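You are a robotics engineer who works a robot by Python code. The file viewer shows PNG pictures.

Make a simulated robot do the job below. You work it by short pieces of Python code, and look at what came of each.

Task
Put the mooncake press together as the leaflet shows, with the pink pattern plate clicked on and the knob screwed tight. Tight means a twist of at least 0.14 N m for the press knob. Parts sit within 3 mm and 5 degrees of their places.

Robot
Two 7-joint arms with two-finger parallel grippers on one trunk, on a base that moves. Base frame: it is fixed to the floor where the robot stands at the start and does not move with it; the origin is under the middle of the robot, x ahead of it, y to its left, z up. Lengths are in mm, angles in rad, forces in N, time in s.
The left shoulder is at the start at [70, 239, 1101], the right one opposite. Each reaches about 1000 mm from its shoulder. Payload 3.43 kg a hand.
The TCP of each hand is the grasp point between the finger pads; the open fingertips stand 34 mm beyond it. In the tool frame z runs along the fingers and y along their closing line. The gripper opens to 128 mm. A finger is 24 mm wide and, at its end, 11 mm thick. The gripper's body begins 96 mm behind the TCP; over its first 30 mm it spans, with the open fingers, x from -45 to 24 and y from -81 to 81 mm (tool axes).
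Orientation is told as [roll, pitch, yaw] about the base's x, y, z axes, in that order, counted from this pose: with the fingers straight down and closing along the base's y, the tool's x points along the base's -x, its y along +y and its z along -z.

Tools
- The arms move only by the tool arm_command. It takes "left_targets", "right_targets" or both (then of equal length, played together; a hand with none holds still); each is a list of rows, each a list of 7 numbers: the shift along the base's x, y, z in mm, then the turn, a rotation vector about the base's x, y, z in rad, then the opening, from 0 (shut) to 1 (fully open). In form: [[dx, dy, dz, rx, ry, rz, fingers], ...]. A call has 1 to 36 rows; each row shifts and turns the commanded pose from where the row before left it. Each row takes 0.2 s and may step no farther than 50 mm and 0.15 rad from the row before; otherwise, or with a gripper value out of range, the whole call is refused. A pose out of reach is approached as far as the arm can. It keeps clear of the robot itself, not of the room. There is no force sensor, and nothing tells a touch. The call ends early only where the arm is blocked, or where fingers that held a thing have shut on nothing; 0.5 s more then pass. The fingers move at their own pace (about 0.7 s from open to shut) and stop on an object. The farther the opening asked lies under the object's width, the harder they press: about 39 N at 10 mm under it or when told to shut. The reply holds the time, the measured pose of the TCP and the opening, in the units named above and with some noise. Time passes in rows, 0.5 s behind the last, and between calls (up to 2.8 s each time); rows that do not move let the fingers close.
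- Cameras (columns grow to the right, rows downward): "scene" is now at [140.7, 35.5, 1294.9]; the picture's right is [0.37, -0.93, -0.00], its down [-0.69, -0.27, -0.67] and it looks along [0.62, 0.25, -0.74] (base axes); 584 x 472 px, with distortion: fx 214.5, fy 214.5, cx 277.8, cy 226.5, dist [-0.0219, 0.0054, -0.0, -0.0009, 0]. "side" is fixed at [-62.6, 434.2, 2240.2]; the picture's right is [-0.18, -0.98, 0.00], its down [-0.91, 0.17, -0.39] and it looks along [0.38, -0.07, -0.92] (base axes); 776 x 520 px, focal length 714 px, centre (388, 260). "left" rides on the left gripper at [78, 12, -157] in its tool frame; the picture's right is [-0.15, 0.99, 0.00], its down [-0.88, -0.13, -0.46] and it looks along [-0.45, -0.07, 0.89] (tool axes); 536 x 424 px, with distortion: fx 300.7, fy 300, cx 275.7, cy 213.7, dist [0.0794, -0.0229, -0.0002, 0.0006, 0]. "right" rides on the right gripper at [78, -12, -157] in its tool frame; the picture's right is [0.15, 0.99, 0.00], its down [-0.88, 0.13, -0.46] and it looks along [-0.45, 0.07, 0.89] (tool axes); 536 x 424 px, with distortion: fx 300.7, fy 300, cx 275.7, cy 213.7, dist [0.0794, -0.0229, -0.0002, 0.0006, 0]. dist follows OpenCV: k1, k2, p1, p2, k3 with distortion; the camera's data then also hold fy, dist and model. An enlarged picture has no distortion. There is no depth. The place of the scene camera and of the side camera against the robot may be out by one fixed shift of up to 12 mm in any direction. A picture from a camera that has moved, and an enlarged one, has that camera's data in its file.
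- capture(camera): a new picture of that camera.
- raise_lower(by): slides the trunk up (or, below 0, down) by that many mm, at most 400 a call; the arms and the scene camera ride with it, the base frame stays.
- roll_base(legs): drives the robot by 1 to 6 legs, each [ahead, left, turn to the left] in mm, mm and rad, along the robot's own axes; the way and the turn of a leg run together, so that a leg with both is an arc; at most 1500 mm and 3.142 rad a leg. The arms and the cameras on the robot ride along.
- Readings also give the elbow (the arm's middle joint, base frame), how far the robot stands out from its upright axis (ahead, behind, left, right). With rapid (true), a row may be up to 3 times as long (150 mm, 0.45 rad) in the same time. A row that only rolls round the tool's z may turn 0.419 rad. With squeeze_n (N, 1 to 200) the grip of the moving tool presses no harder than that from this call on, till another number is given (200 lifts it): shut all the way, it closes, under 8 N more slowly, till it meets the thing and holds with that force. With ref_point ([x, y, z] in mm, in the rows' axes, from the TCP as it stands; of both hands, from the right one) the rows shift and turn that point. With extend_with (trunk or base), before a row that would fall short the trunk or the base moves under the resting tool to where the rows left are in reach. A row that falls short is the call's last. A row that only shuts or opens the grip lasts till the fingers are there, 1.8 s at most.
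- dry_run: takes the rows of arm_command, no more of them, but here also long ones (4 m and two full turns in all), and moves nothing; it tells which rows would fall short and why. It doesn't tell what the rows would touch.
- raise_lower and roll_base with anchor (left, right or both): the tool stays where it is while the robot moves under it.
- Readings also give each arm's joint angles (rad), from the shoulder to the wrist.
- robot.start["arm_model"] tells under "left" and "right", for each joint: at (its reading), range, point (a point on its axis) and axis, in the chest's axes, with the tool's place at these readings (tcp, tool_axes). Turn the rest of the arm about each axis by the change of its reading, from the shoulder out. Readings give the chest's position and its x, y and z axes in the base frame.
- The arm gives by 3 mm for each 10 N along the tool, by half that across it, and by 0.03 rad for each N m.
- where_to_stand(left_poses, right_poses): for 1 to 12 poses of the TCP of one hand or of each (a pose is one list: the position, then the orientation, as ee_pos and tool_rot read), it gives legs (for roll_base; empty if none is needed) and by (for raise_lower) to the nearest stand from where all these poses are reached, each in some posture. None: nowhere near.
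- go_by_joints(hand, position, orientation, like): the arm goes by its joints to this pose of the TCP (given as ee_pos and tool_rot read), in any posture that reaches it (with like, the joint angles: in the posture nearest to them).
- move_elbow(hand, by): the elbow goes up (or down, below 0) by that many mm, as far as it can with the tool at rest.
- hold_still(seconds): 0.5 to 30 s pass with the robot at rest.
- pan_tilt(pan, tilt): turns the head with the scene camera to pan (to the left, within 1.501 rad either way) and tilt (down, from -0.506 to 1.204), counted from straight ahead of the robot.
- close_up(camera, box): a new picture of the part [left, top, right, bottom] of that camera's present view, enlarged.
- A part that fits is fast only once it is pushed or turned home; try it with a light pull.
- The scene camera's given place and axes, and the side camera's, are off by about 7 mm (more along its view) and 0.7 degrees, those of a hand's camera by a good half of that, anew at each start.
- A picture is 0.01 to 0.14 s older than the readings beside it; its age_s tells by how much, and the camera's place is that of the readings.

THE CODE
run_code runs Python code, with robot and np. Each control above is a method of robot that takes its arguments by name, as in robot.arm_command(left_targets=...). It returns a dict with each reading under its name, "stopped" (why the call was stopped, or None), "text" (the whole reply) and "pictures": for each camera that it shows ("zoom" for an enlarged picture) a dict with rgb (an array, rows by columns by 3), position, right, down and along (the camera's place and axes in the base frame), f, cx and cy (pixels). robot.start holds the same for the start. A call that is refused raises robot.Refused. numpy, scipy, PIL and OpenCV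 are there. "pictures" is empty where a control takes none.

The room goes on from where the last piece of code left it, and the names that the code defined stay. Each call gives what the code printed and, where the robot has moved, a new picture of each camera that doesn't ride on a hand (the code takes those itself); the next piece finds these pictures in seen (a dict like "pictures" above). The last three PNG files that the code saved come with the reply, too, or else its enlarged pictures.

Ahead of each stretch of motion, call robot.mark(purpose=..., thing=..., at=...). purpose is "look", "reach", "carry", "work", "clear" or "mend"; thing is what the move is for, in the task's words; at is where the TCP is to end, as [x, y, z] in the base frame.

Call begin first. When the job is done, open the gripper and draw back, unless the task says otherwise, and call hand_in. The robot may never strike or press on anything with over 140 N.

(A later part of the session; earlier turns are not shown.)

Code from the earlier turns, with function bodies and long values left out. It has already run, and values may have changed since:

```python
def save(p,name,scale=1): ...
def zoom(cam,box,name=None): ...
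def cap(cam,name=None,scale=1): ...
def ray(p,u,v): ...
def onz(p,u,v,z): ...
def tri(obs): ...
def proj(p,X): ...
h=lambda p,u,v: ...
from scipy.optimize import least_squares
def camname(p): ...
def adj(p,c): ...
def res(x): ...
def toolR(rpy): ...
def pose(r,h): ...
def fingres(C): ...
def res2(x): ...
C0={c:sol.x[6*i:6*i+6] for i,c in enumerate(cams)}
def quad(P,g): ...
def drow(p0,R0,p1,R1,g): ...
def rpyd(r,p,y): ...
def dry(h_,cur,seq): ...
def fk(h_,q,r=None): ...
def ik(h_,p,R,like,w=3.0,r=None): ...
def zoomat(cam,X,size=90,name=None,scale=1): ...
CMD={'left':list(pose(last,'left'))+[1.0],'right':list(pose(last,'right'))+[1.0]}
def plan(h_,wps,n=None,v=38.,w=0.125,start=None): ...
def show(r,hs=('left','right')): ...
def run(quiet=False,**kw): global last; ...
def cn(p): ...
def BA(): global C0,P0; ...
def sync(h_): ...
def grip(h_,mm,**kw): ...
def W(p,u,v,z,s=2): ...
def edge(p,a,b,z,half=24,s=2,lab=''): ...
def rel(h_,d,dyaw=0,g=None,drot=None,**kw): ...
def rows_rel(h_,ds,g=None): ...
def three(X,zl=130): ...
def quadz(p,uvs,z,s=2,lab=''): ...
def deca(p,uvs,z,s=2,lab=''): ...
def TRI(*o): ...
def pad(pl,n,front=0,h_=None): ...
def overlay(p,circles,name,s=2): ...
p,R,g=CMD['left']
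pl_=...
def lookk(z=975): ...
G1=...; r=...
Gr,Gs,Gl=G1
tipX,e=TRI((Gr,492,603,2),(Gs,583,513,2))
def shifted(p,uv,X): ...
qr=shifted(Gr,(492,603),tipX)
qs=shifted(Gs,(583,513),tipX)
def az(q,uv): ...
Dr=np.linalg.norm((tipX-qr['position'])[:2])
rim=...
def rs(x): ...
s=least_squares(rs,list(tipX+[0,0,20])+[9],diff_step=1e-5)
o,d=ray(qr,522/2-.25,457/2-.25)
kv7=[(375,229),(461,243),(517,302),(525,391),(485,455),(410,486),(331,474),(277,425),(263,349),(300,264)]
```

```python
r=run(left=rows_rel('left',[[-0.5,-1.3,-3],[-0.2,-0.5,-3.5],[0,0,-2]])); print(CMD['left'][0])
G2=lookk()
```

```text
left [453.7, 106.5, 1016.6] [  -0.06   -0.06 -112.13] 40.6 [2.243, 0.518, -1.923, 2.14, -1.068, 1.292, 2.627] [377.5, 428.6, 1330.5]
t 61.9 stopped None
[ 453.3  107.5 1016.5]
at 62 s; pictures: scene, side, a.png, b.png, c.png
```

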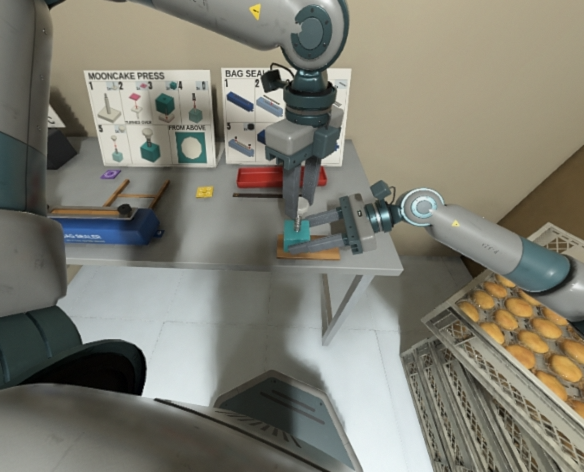

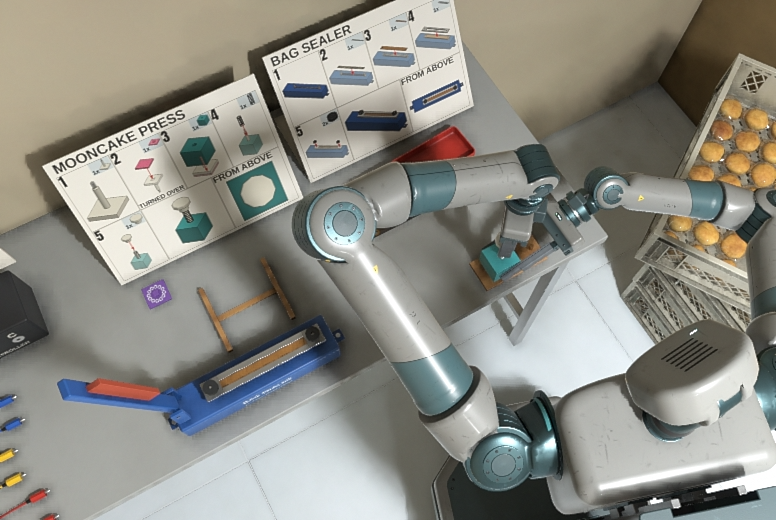

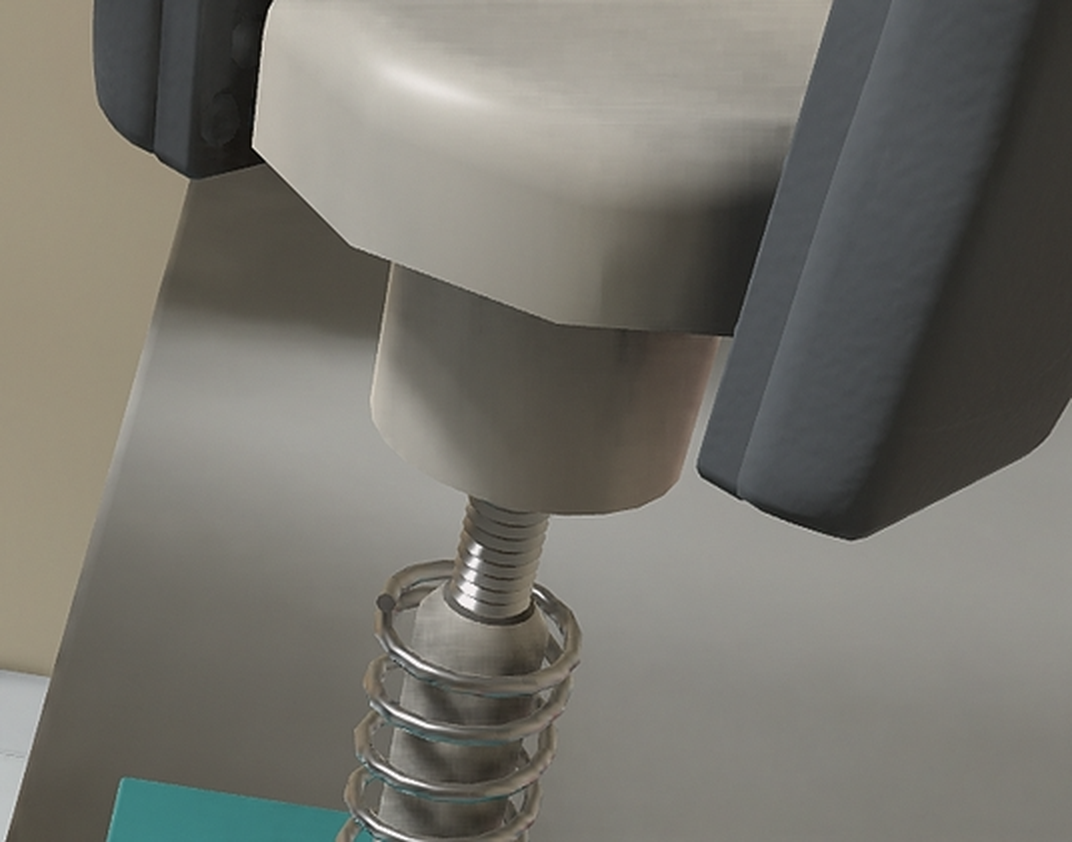

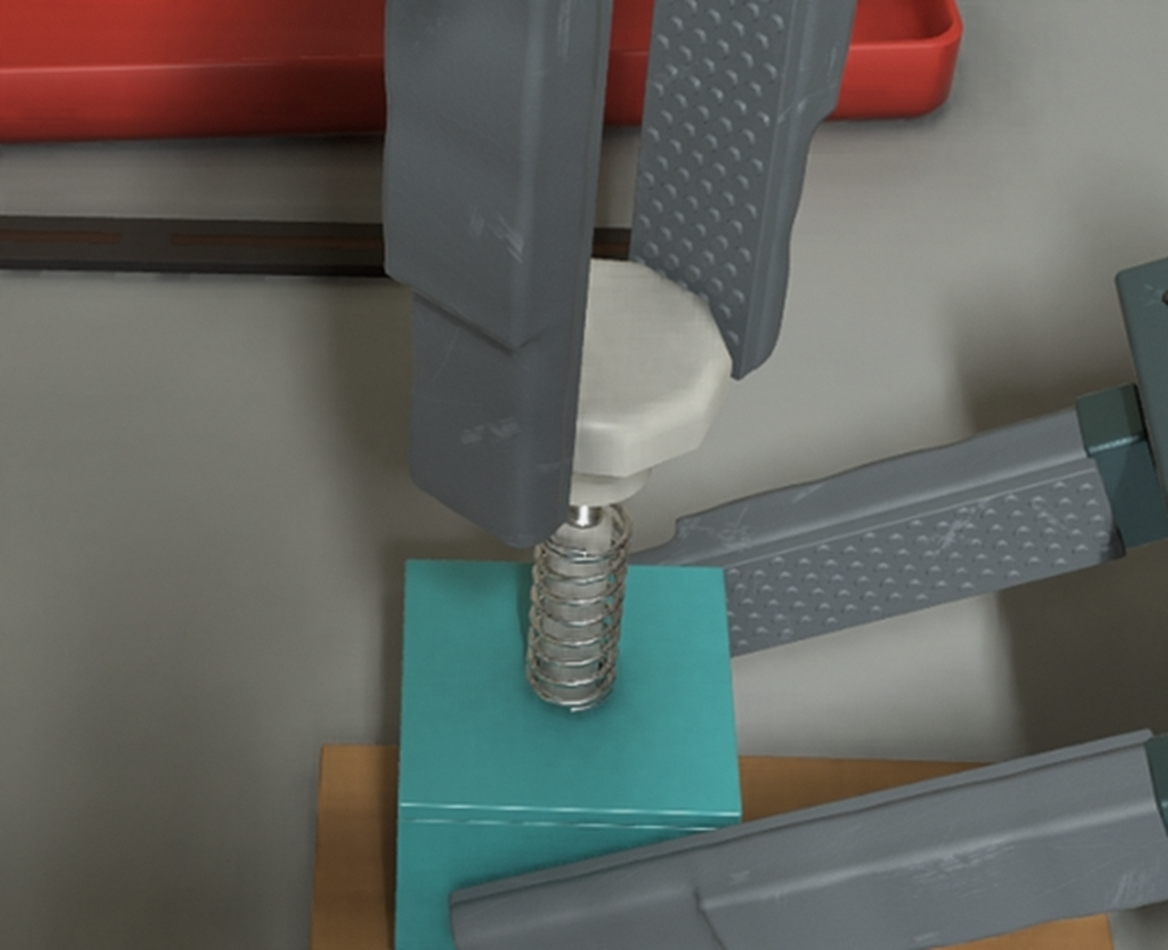

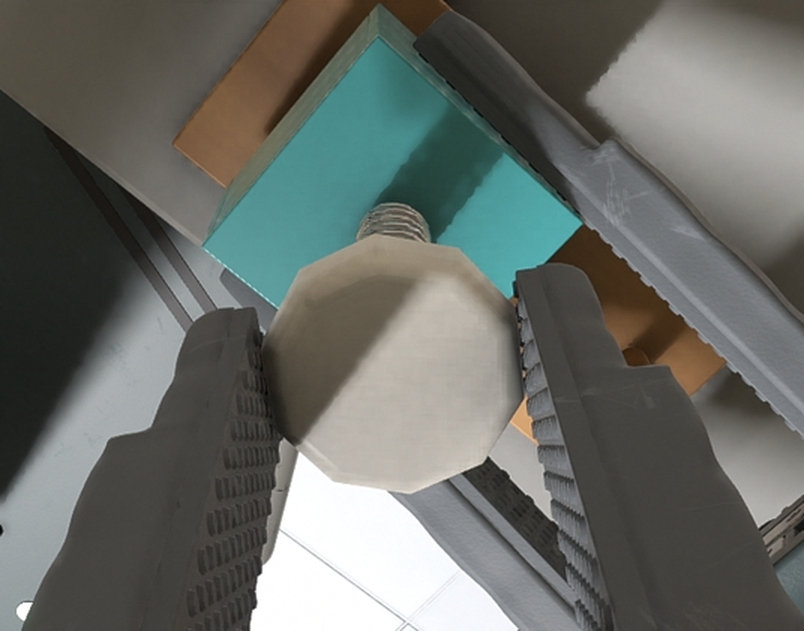

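```python
def fitrim(G,uvr,uvs,rimr,rims):
    global qr,qs,rim
    qr=shifted(G[0],uvr,tipX); qs=shifted(G[1],uvs,tipX); rim={0:rimr,1:rims}
    s=least_squares(lambda x:np.append(rs(x),(x[3]-10.55)/0.1),list(tipX+[0,0,12])+[10.5],diff_step=1e-5); print('offset',s.x[:3]-tipX,'r',s.x[3],np.abs(s.fun).max())
fitrim(G2,(490,602),(583,513),[(372,414),(385,440),(420,471),(468,496),(550,513),(590,516),(630,511),(660,499),(678,481)],[(572,504),(590,506),(610,505),(630,499),(646,485)])
print('az mm',[round((az(qr,uv)-az(qr,(490,602)))*Dr,2) for uv in((390,262),(372,398),(720,337),(683,468))])
print('left cam: sleeve centre',(W(G2[2],202,246,917,1.5)+W(G2[2],585,223,917,1.5))/2)
deca(G2[2],[(u,v+6) for u,v in kv7],990,1.5); print(G2[2]['position']-Gl['position'],G2[2]['cy']-Gl['cy'],G2[2]['cx']-Gl['cx'])
```

```text
offset [ 0.076  0.069 12.442] r 10.603716813012097 2.586408753418683
az mm [np.float64(10.69), np.float64(10.53), np.float64(-10.64), np.float64(-10.66)]
left cam: sleeve centre [450.812 105.804 917.   ]
 [450.87 106.03 990.  ] r [22.3 22.3 21.6 21.3 21.8 21.8 22.  21.6 20.8 22. ] vertex dir 32.02 flat normal 14.02
[-2.  -3.8 -8.1] 4.7000000000000455 -0.10000000000002274
at 62 s; pictures: none, as the robot has not moved
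```

```python
r=run(left=rows_rel('left',[[0,0,-2.5],[0,0,-2],[0,0,-1.5]])); print(CMD['left'][0])
G3=lookk()
```

```text
left [453.3, 108.9, 1011.2] [  -0.06   -0.06 -112.13] 40.6 [2.234, 0.518, -1.93, 2.149, -1.08, 1.283, 2.634] [381.4, 424.7, 1329.3]
t 63.0 stopped None
[ 453.3  107.5 1010.5]
at 63 s; pictures: scene, side, a.png, b.png, c.png
```

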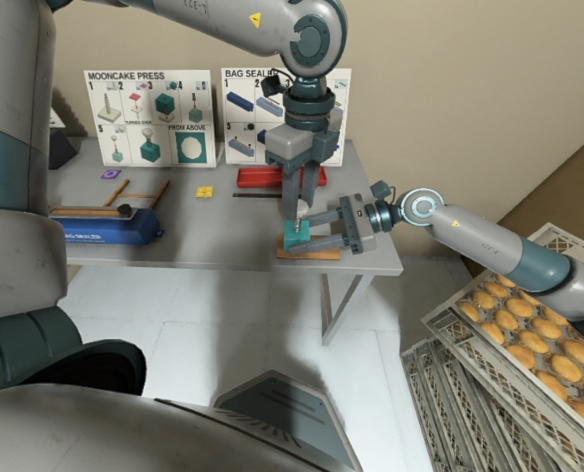

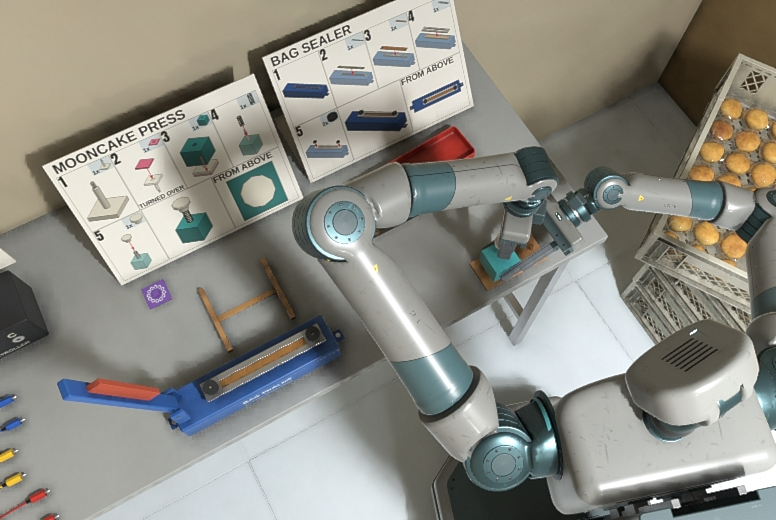

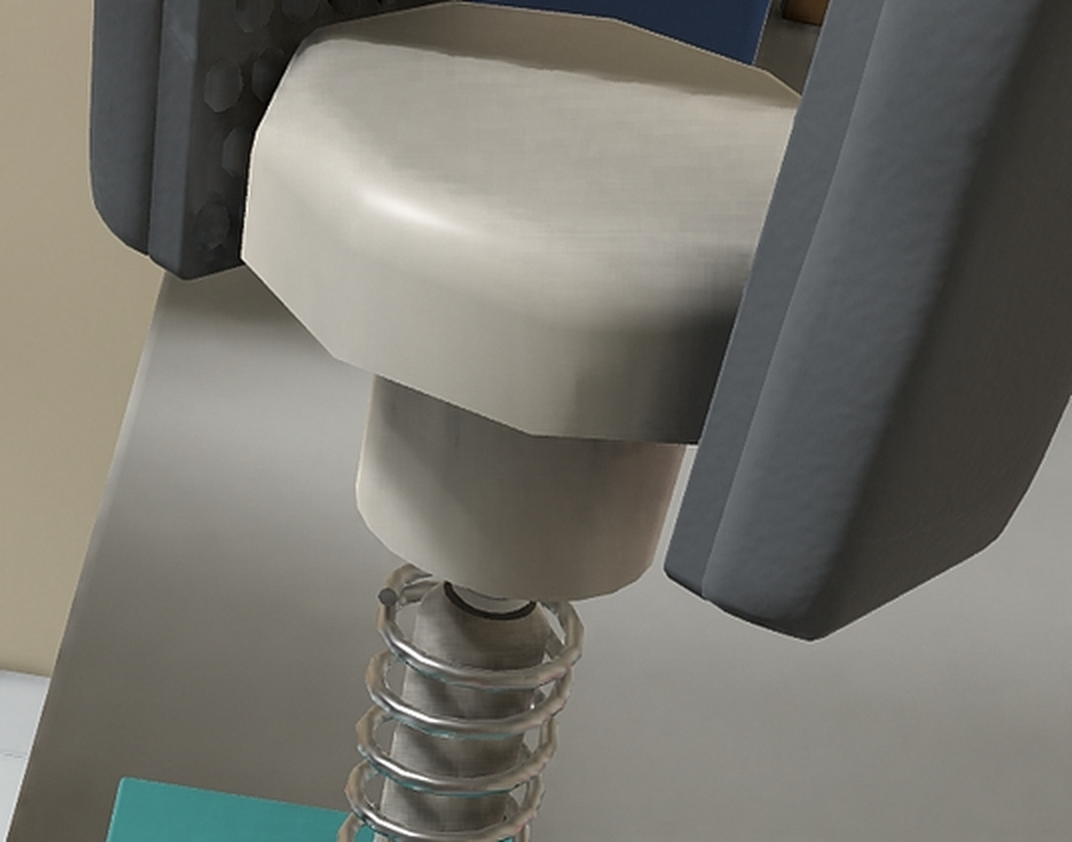

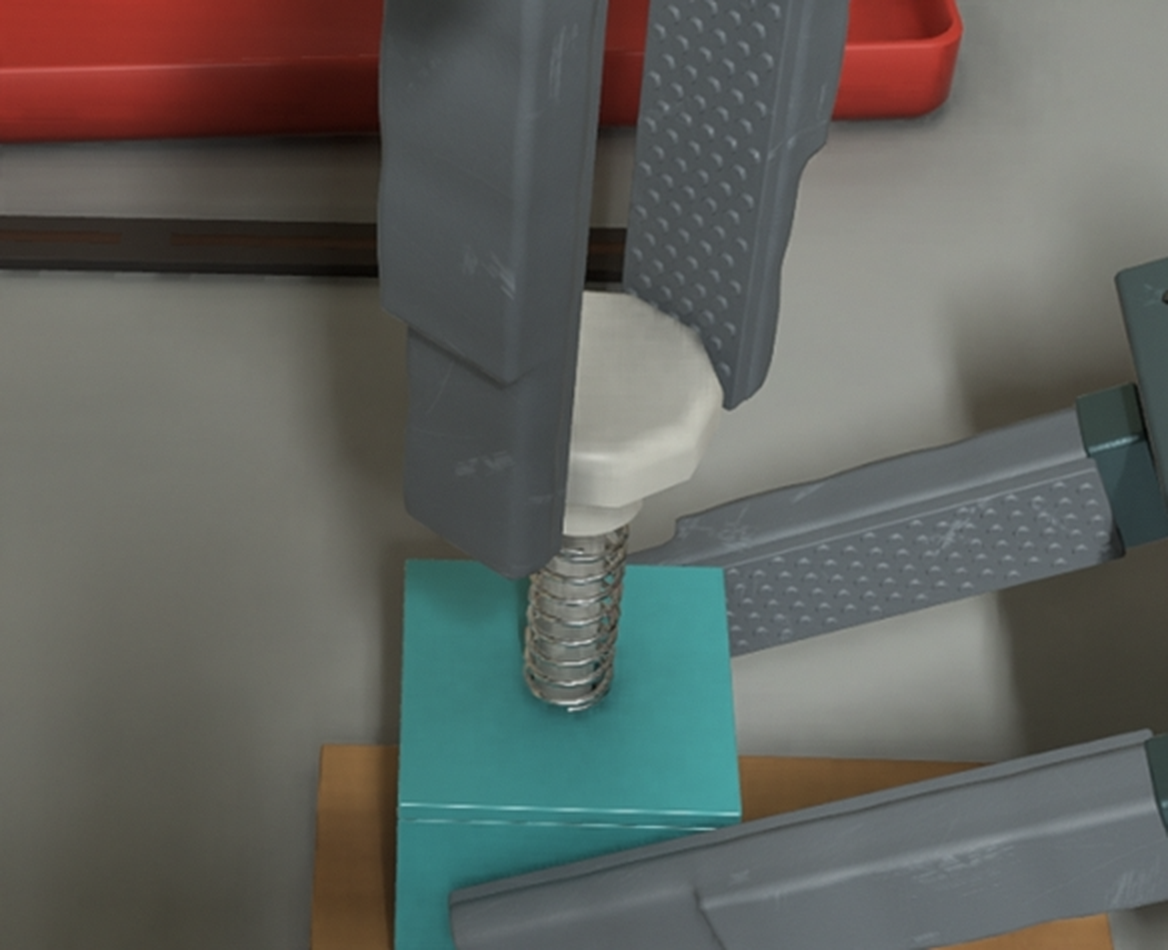

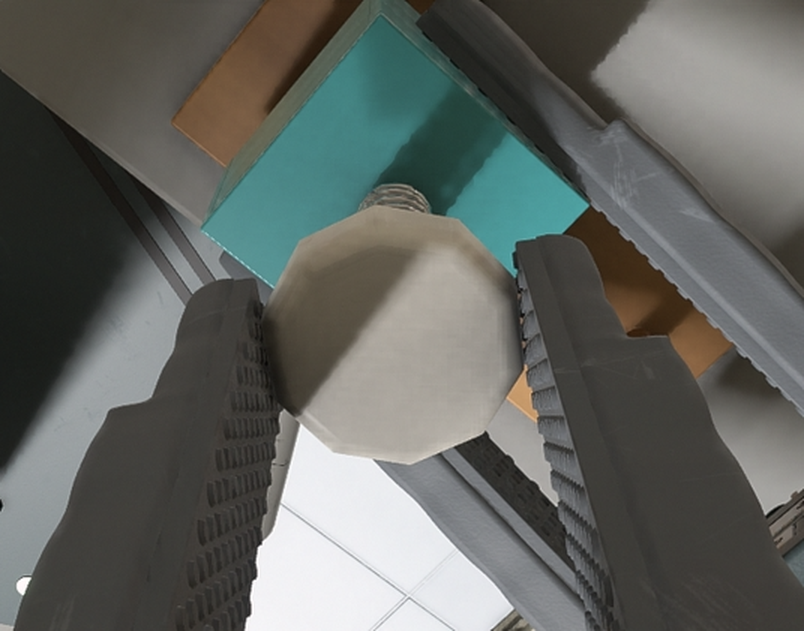

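```python
fitrim(G3,(490,599),(582,513),[(358,508),(372,532),(405,558),(445,579),(540,600),(575,600),(610,594),(635,583),(650,565)],[(565,533),(585,536),(603,534),(622,527),(638,513)])
robot.mark(purpose='work',thing='knob, screw it on',at=[453.3,107.5,1004])
r=run(left=rows_rel('left',[[0,0,-1.5],[0,0,-1]])); print(CMD['left'][0])
G4=lookk()
```

```text
offset [-0.218  0.757  5.909] r 10.649722583267147 1.6092687229714735
left [454.3, 108.2, 1008.8] [  -0.06   -0.06 -112.01] 40.6 [2.231, 0.517, -1.932, 2.15, -1.086, 1.279, 2.635] [378.1, 427.4, 1330.6]
t 63.5 stopped None
[ 453.3  107.5 1008. ]
at 64 s; pictures: scene, side, a.png, b.png, c.png
```

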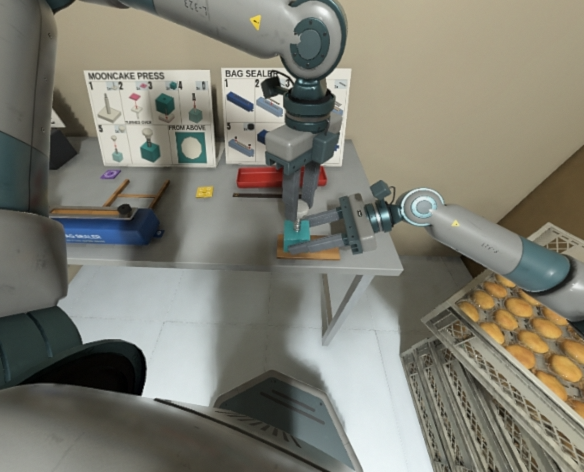

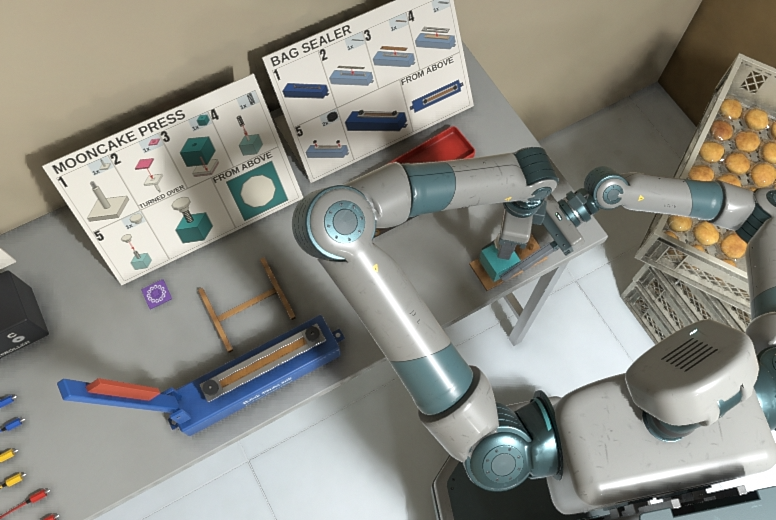

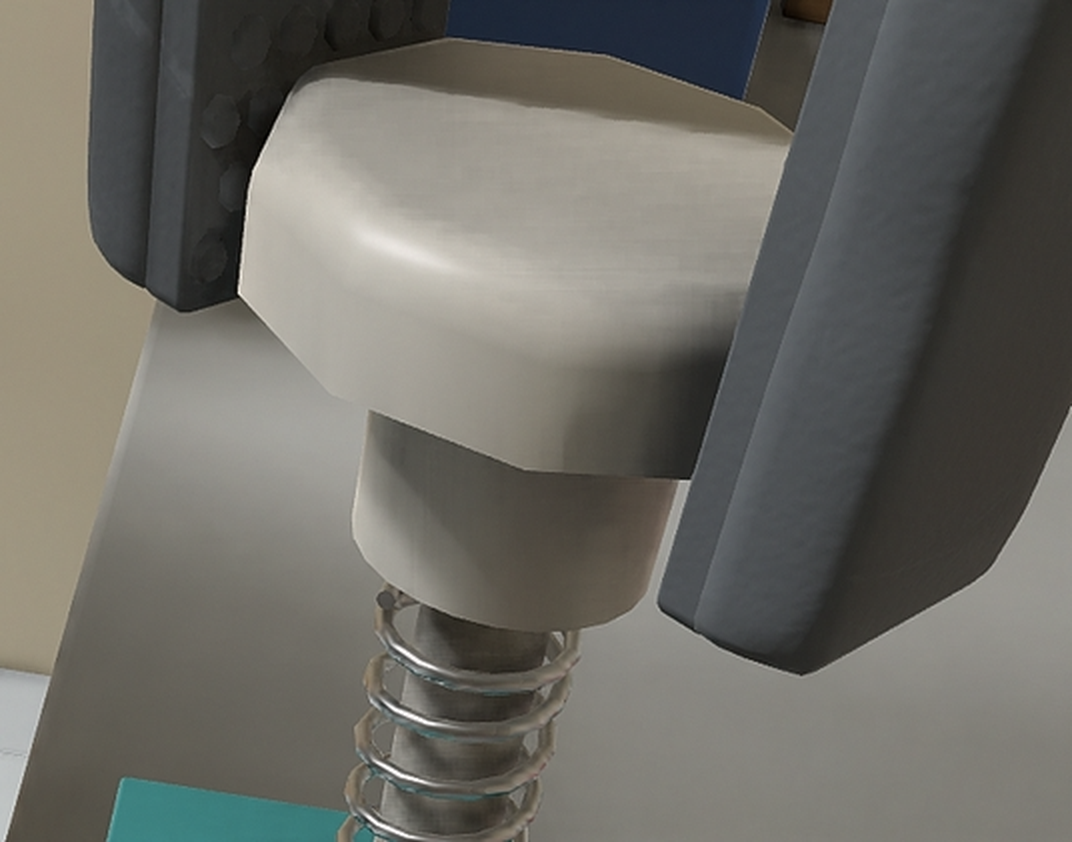

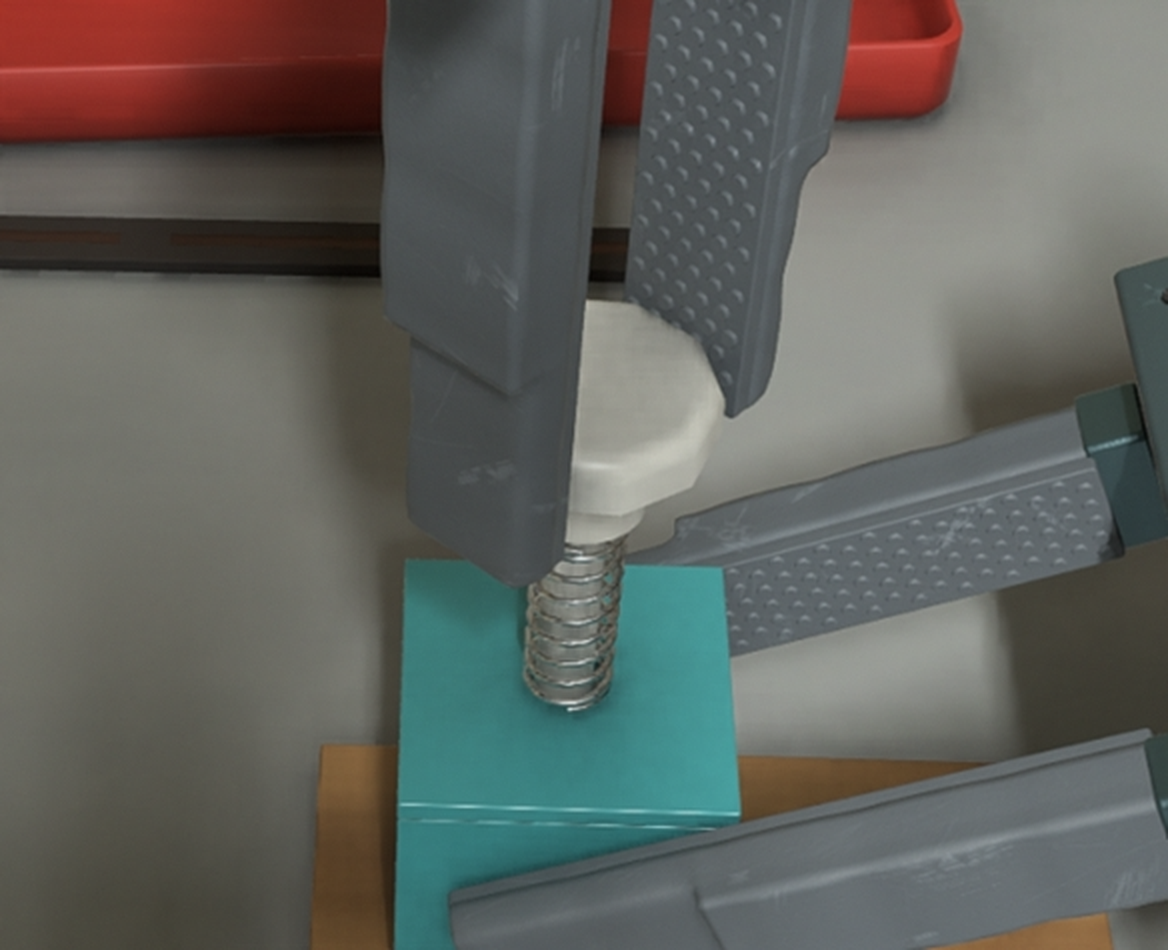

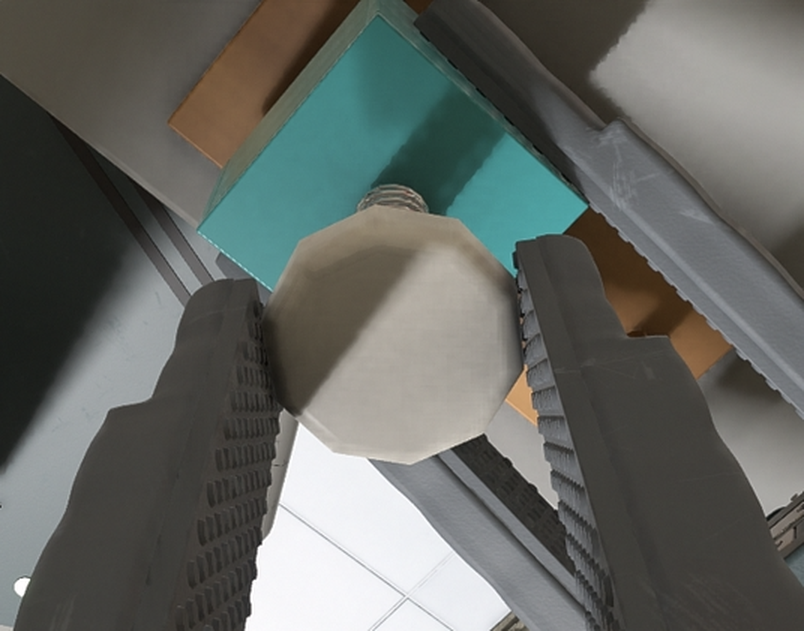

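```python
fitrim(G4,(490,602),(582,513),[(353,537),(367,562),(400,590),(420,603),(470,622),(520,631),(565,631),(605,624),(630,612),(644,594)],[(568,541),(588,544),(606,542),(624,535),(640,521)])
r=run(left=rows_rel('left',[[0,0,-1.2,0,0,-0.06],[0,0,-0.8,0,0,-0.14]]),squeeze_n=10); print(CMD['left'][0])
G5=lookk()
zt=CMD['left'][1][:,2]
print(robot.dry_run(left_targets=[[0,0,0]+[float(v) for v in zt*np.radians(18)]+[0]]*16)['text'])
```

```text
offset [-0.094  0.285  4.109] r 10.623562991479176 1.756158093326473
left [453.9, 108.3, 1008.7] [  -0.06    0.11 -123.36] 40.8 [2.203, 0.525, -1.897, 2.152, -1.103, 1.307, 2.454] [384.5, 432.4, 1322.6]
t 64.4 stopped None
[ 453.3  107.5 1006. ]
every row is in reach
at 64 s; pictures: scene, side, a.png, b.png, c.png
```

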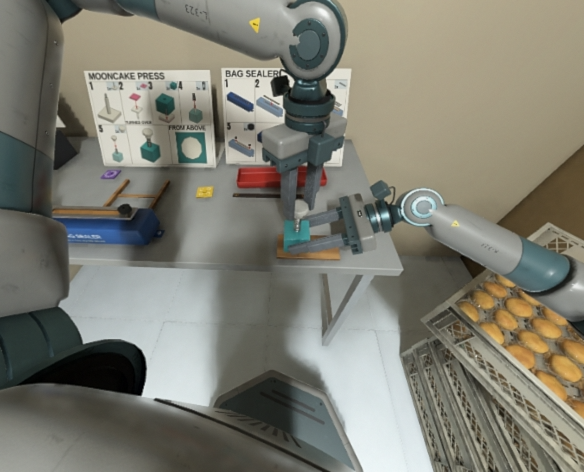

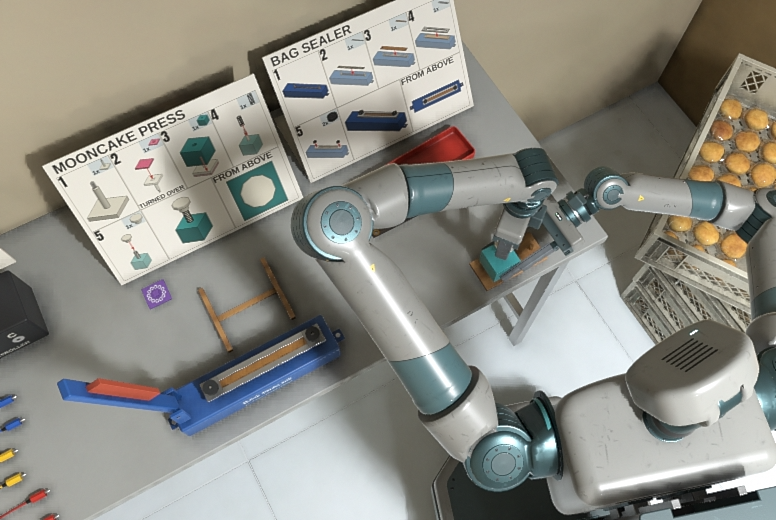

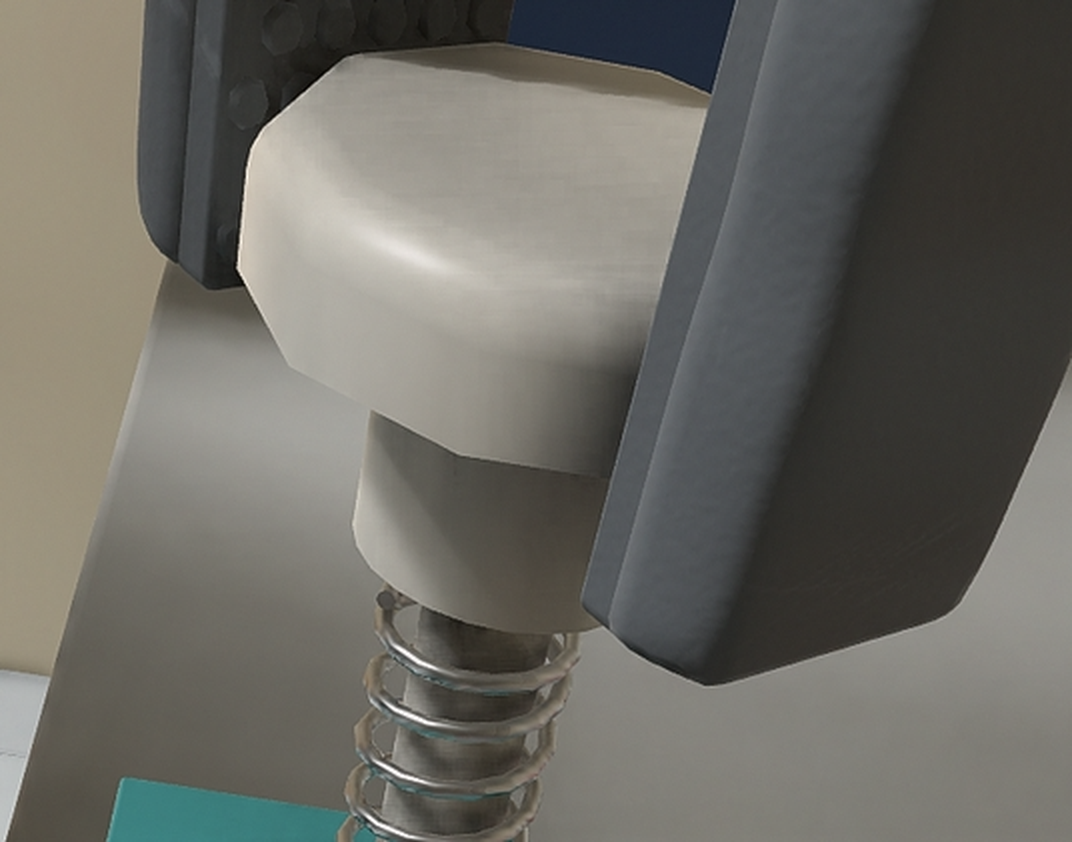

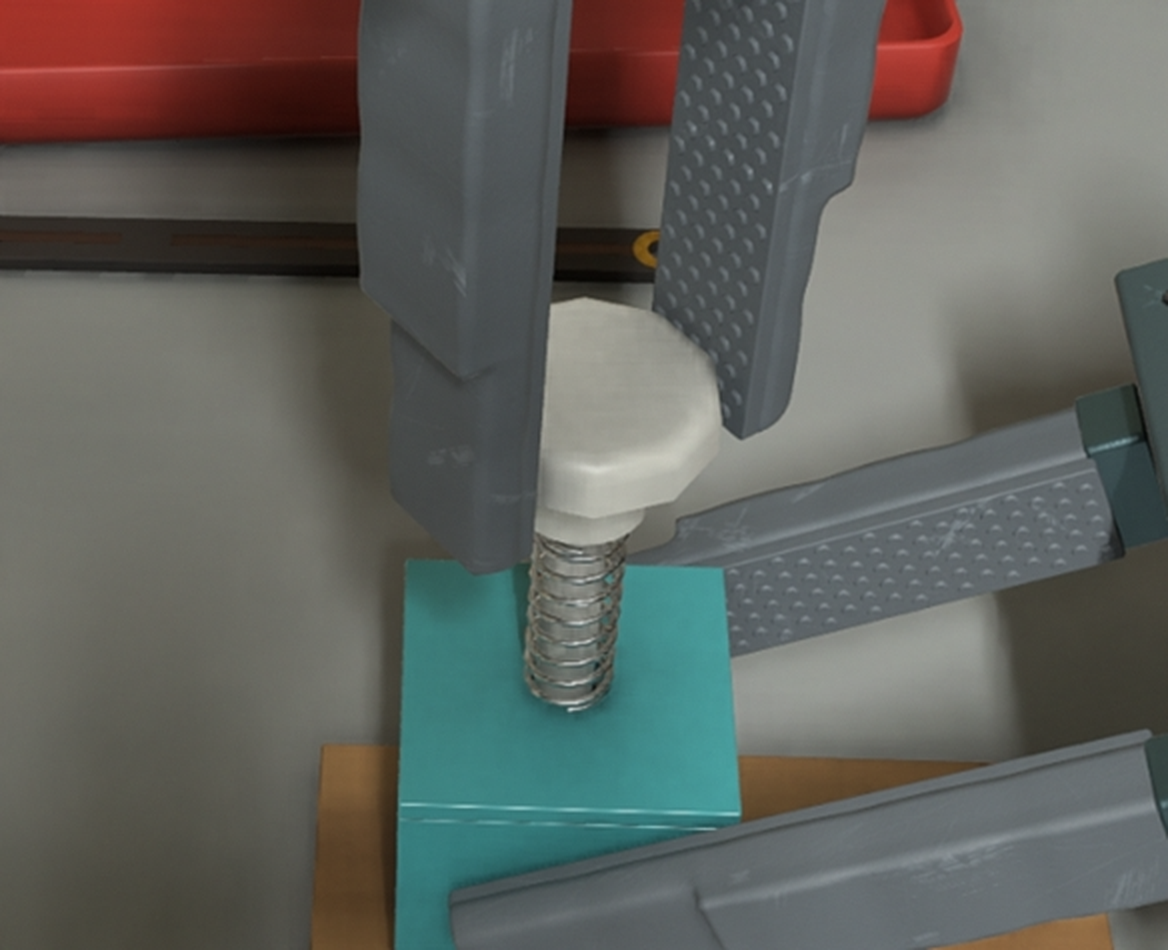

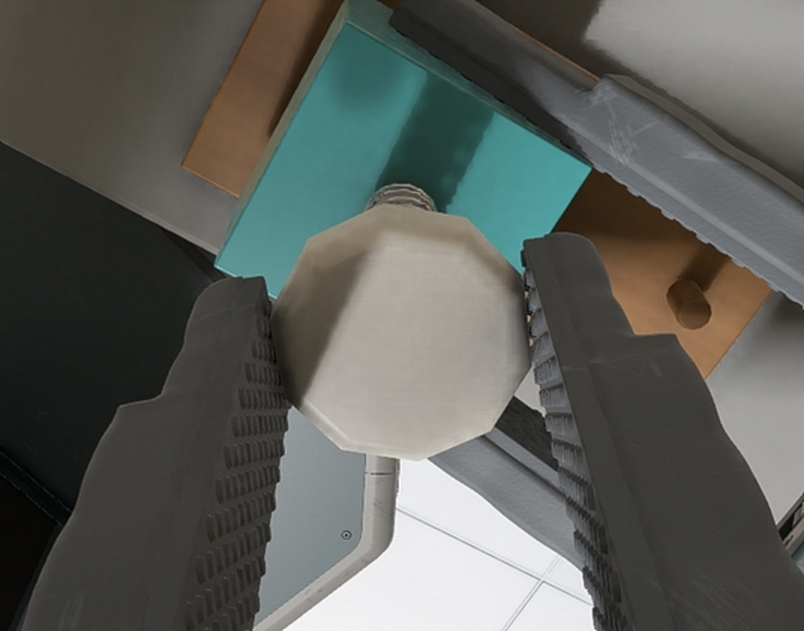

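```python
def roll(deg,step=0.36,g=None):
    a=np.radians(deg); n=int(np.ceil(abs(a)/step))+1; wt=np.ones(n); wt[[0,-1]]=0.5; wt/=wt.sum()
    zt=CMD['left'][1][:,2]
    return rows_rel('left',[[0,0,0]+list(zt*a*w) for w in wt],g=g)
r=run(left=roll(288)); show(r,('right',))
G6=lookk()
```

```text
left [452.4, 108.5, 1007.3] [ -0.06  -0.17 -51.11] 40.8 [1.751, 0.548, -1.344, 2.152, -1.265, 1.747, -2.389] [442.3, 438.2, 1176.6]
t 67.8 stopped None
right [458.4, 92.5, 900.4] [  0.57  66.29 -70.76] 56.5 [1.131, 0.541, -1.285, 1.977, -1.189, 0.801, -0.785] [422.8, -431.0, 947.3]
t 67.8 stopped None
at 68 s; pictures: scene, side, a.png, b.png, c.png
```

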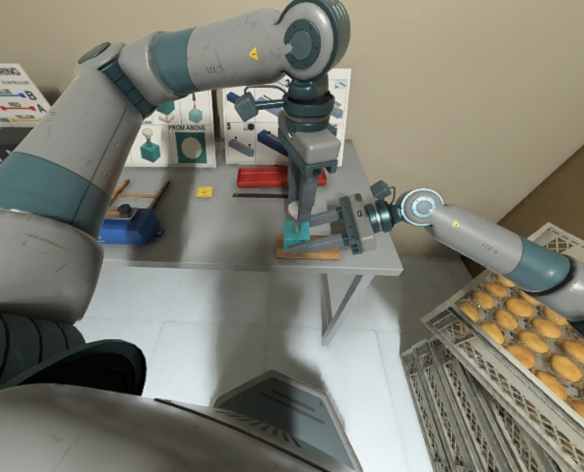

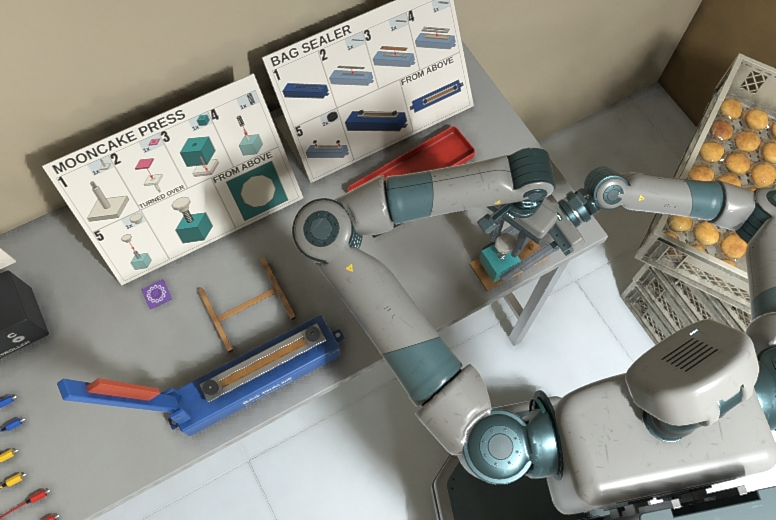

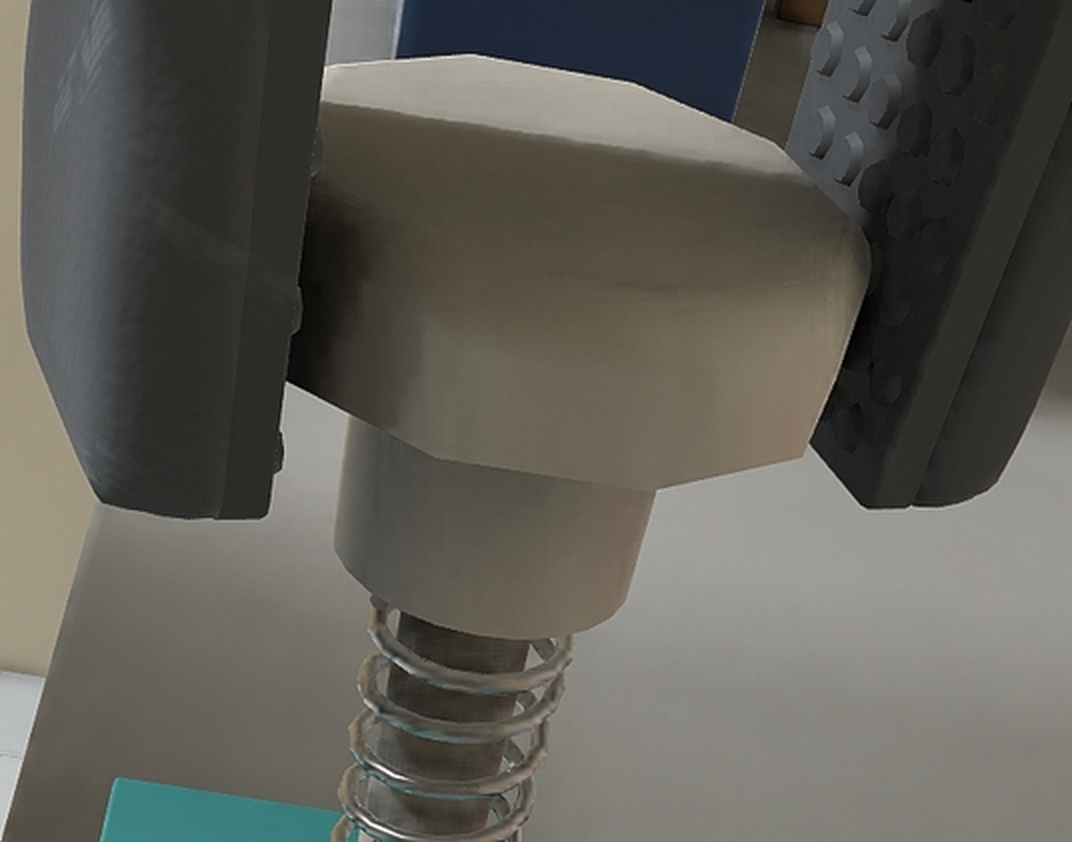

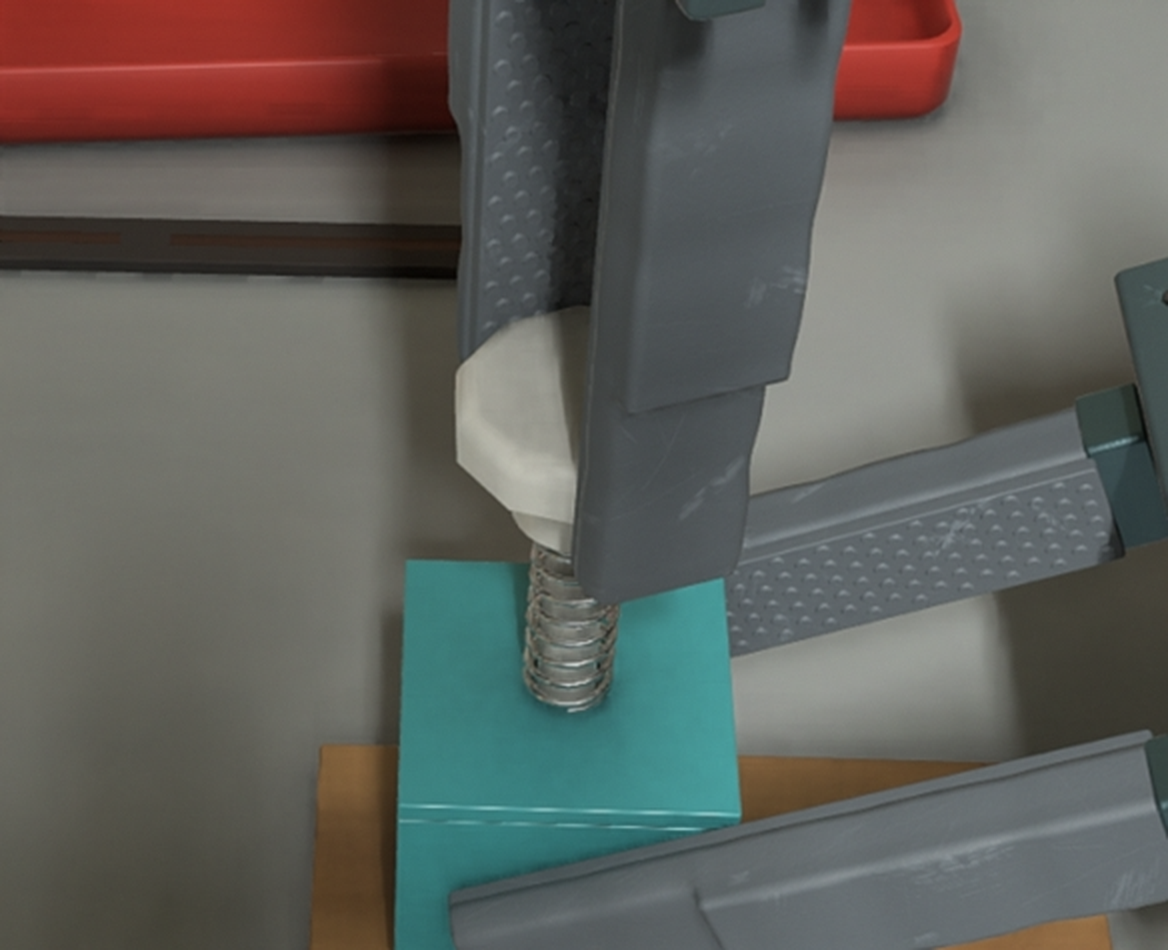

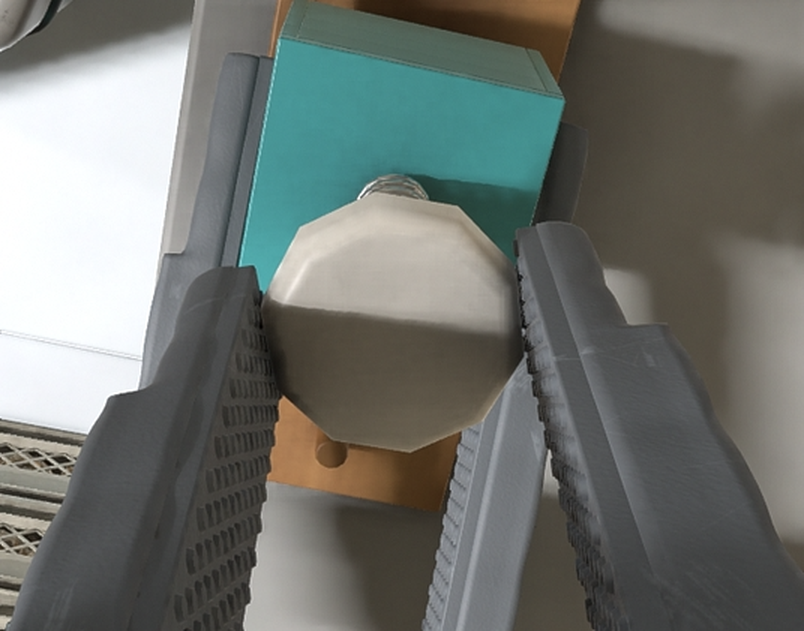

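```python
def seq(*fs):
    keep=list(CMD['left']); rows=[]
    for f in fs:
        rw,end=f(); rows+=rw; CMD['left']=end
    CMD['left']=keep; return rows,end
pl_=seq(lambda:rows_rel('left',[[0,0,0]],g=51),lambda:roll(-288,0.41))
d=robot.dry_run(left_targets=pl_[0])['text'];print(d)
robot.mark(purpose='work',thing='knob, new grip for the next stroke',at=[453.3,107.5,1006])
r=run(left=pl_)
G7=lookk()
print(robot.dry_run(left_targets=roll(312)[0])['text'])
```

```text
every row is in reach
left [453.3, 107.4, 1006.9] [   0.06    0.06 -123.19] 50.7 [2.276, 0.501, -1.998, 2.154, -1.068, 1.223, 2.414] [372.1, 423.2, 1343.0]
t 71.6 stopped None
every row is in reach
at 72 s; pictures: scene, side, a.png, b.png, c.png
```

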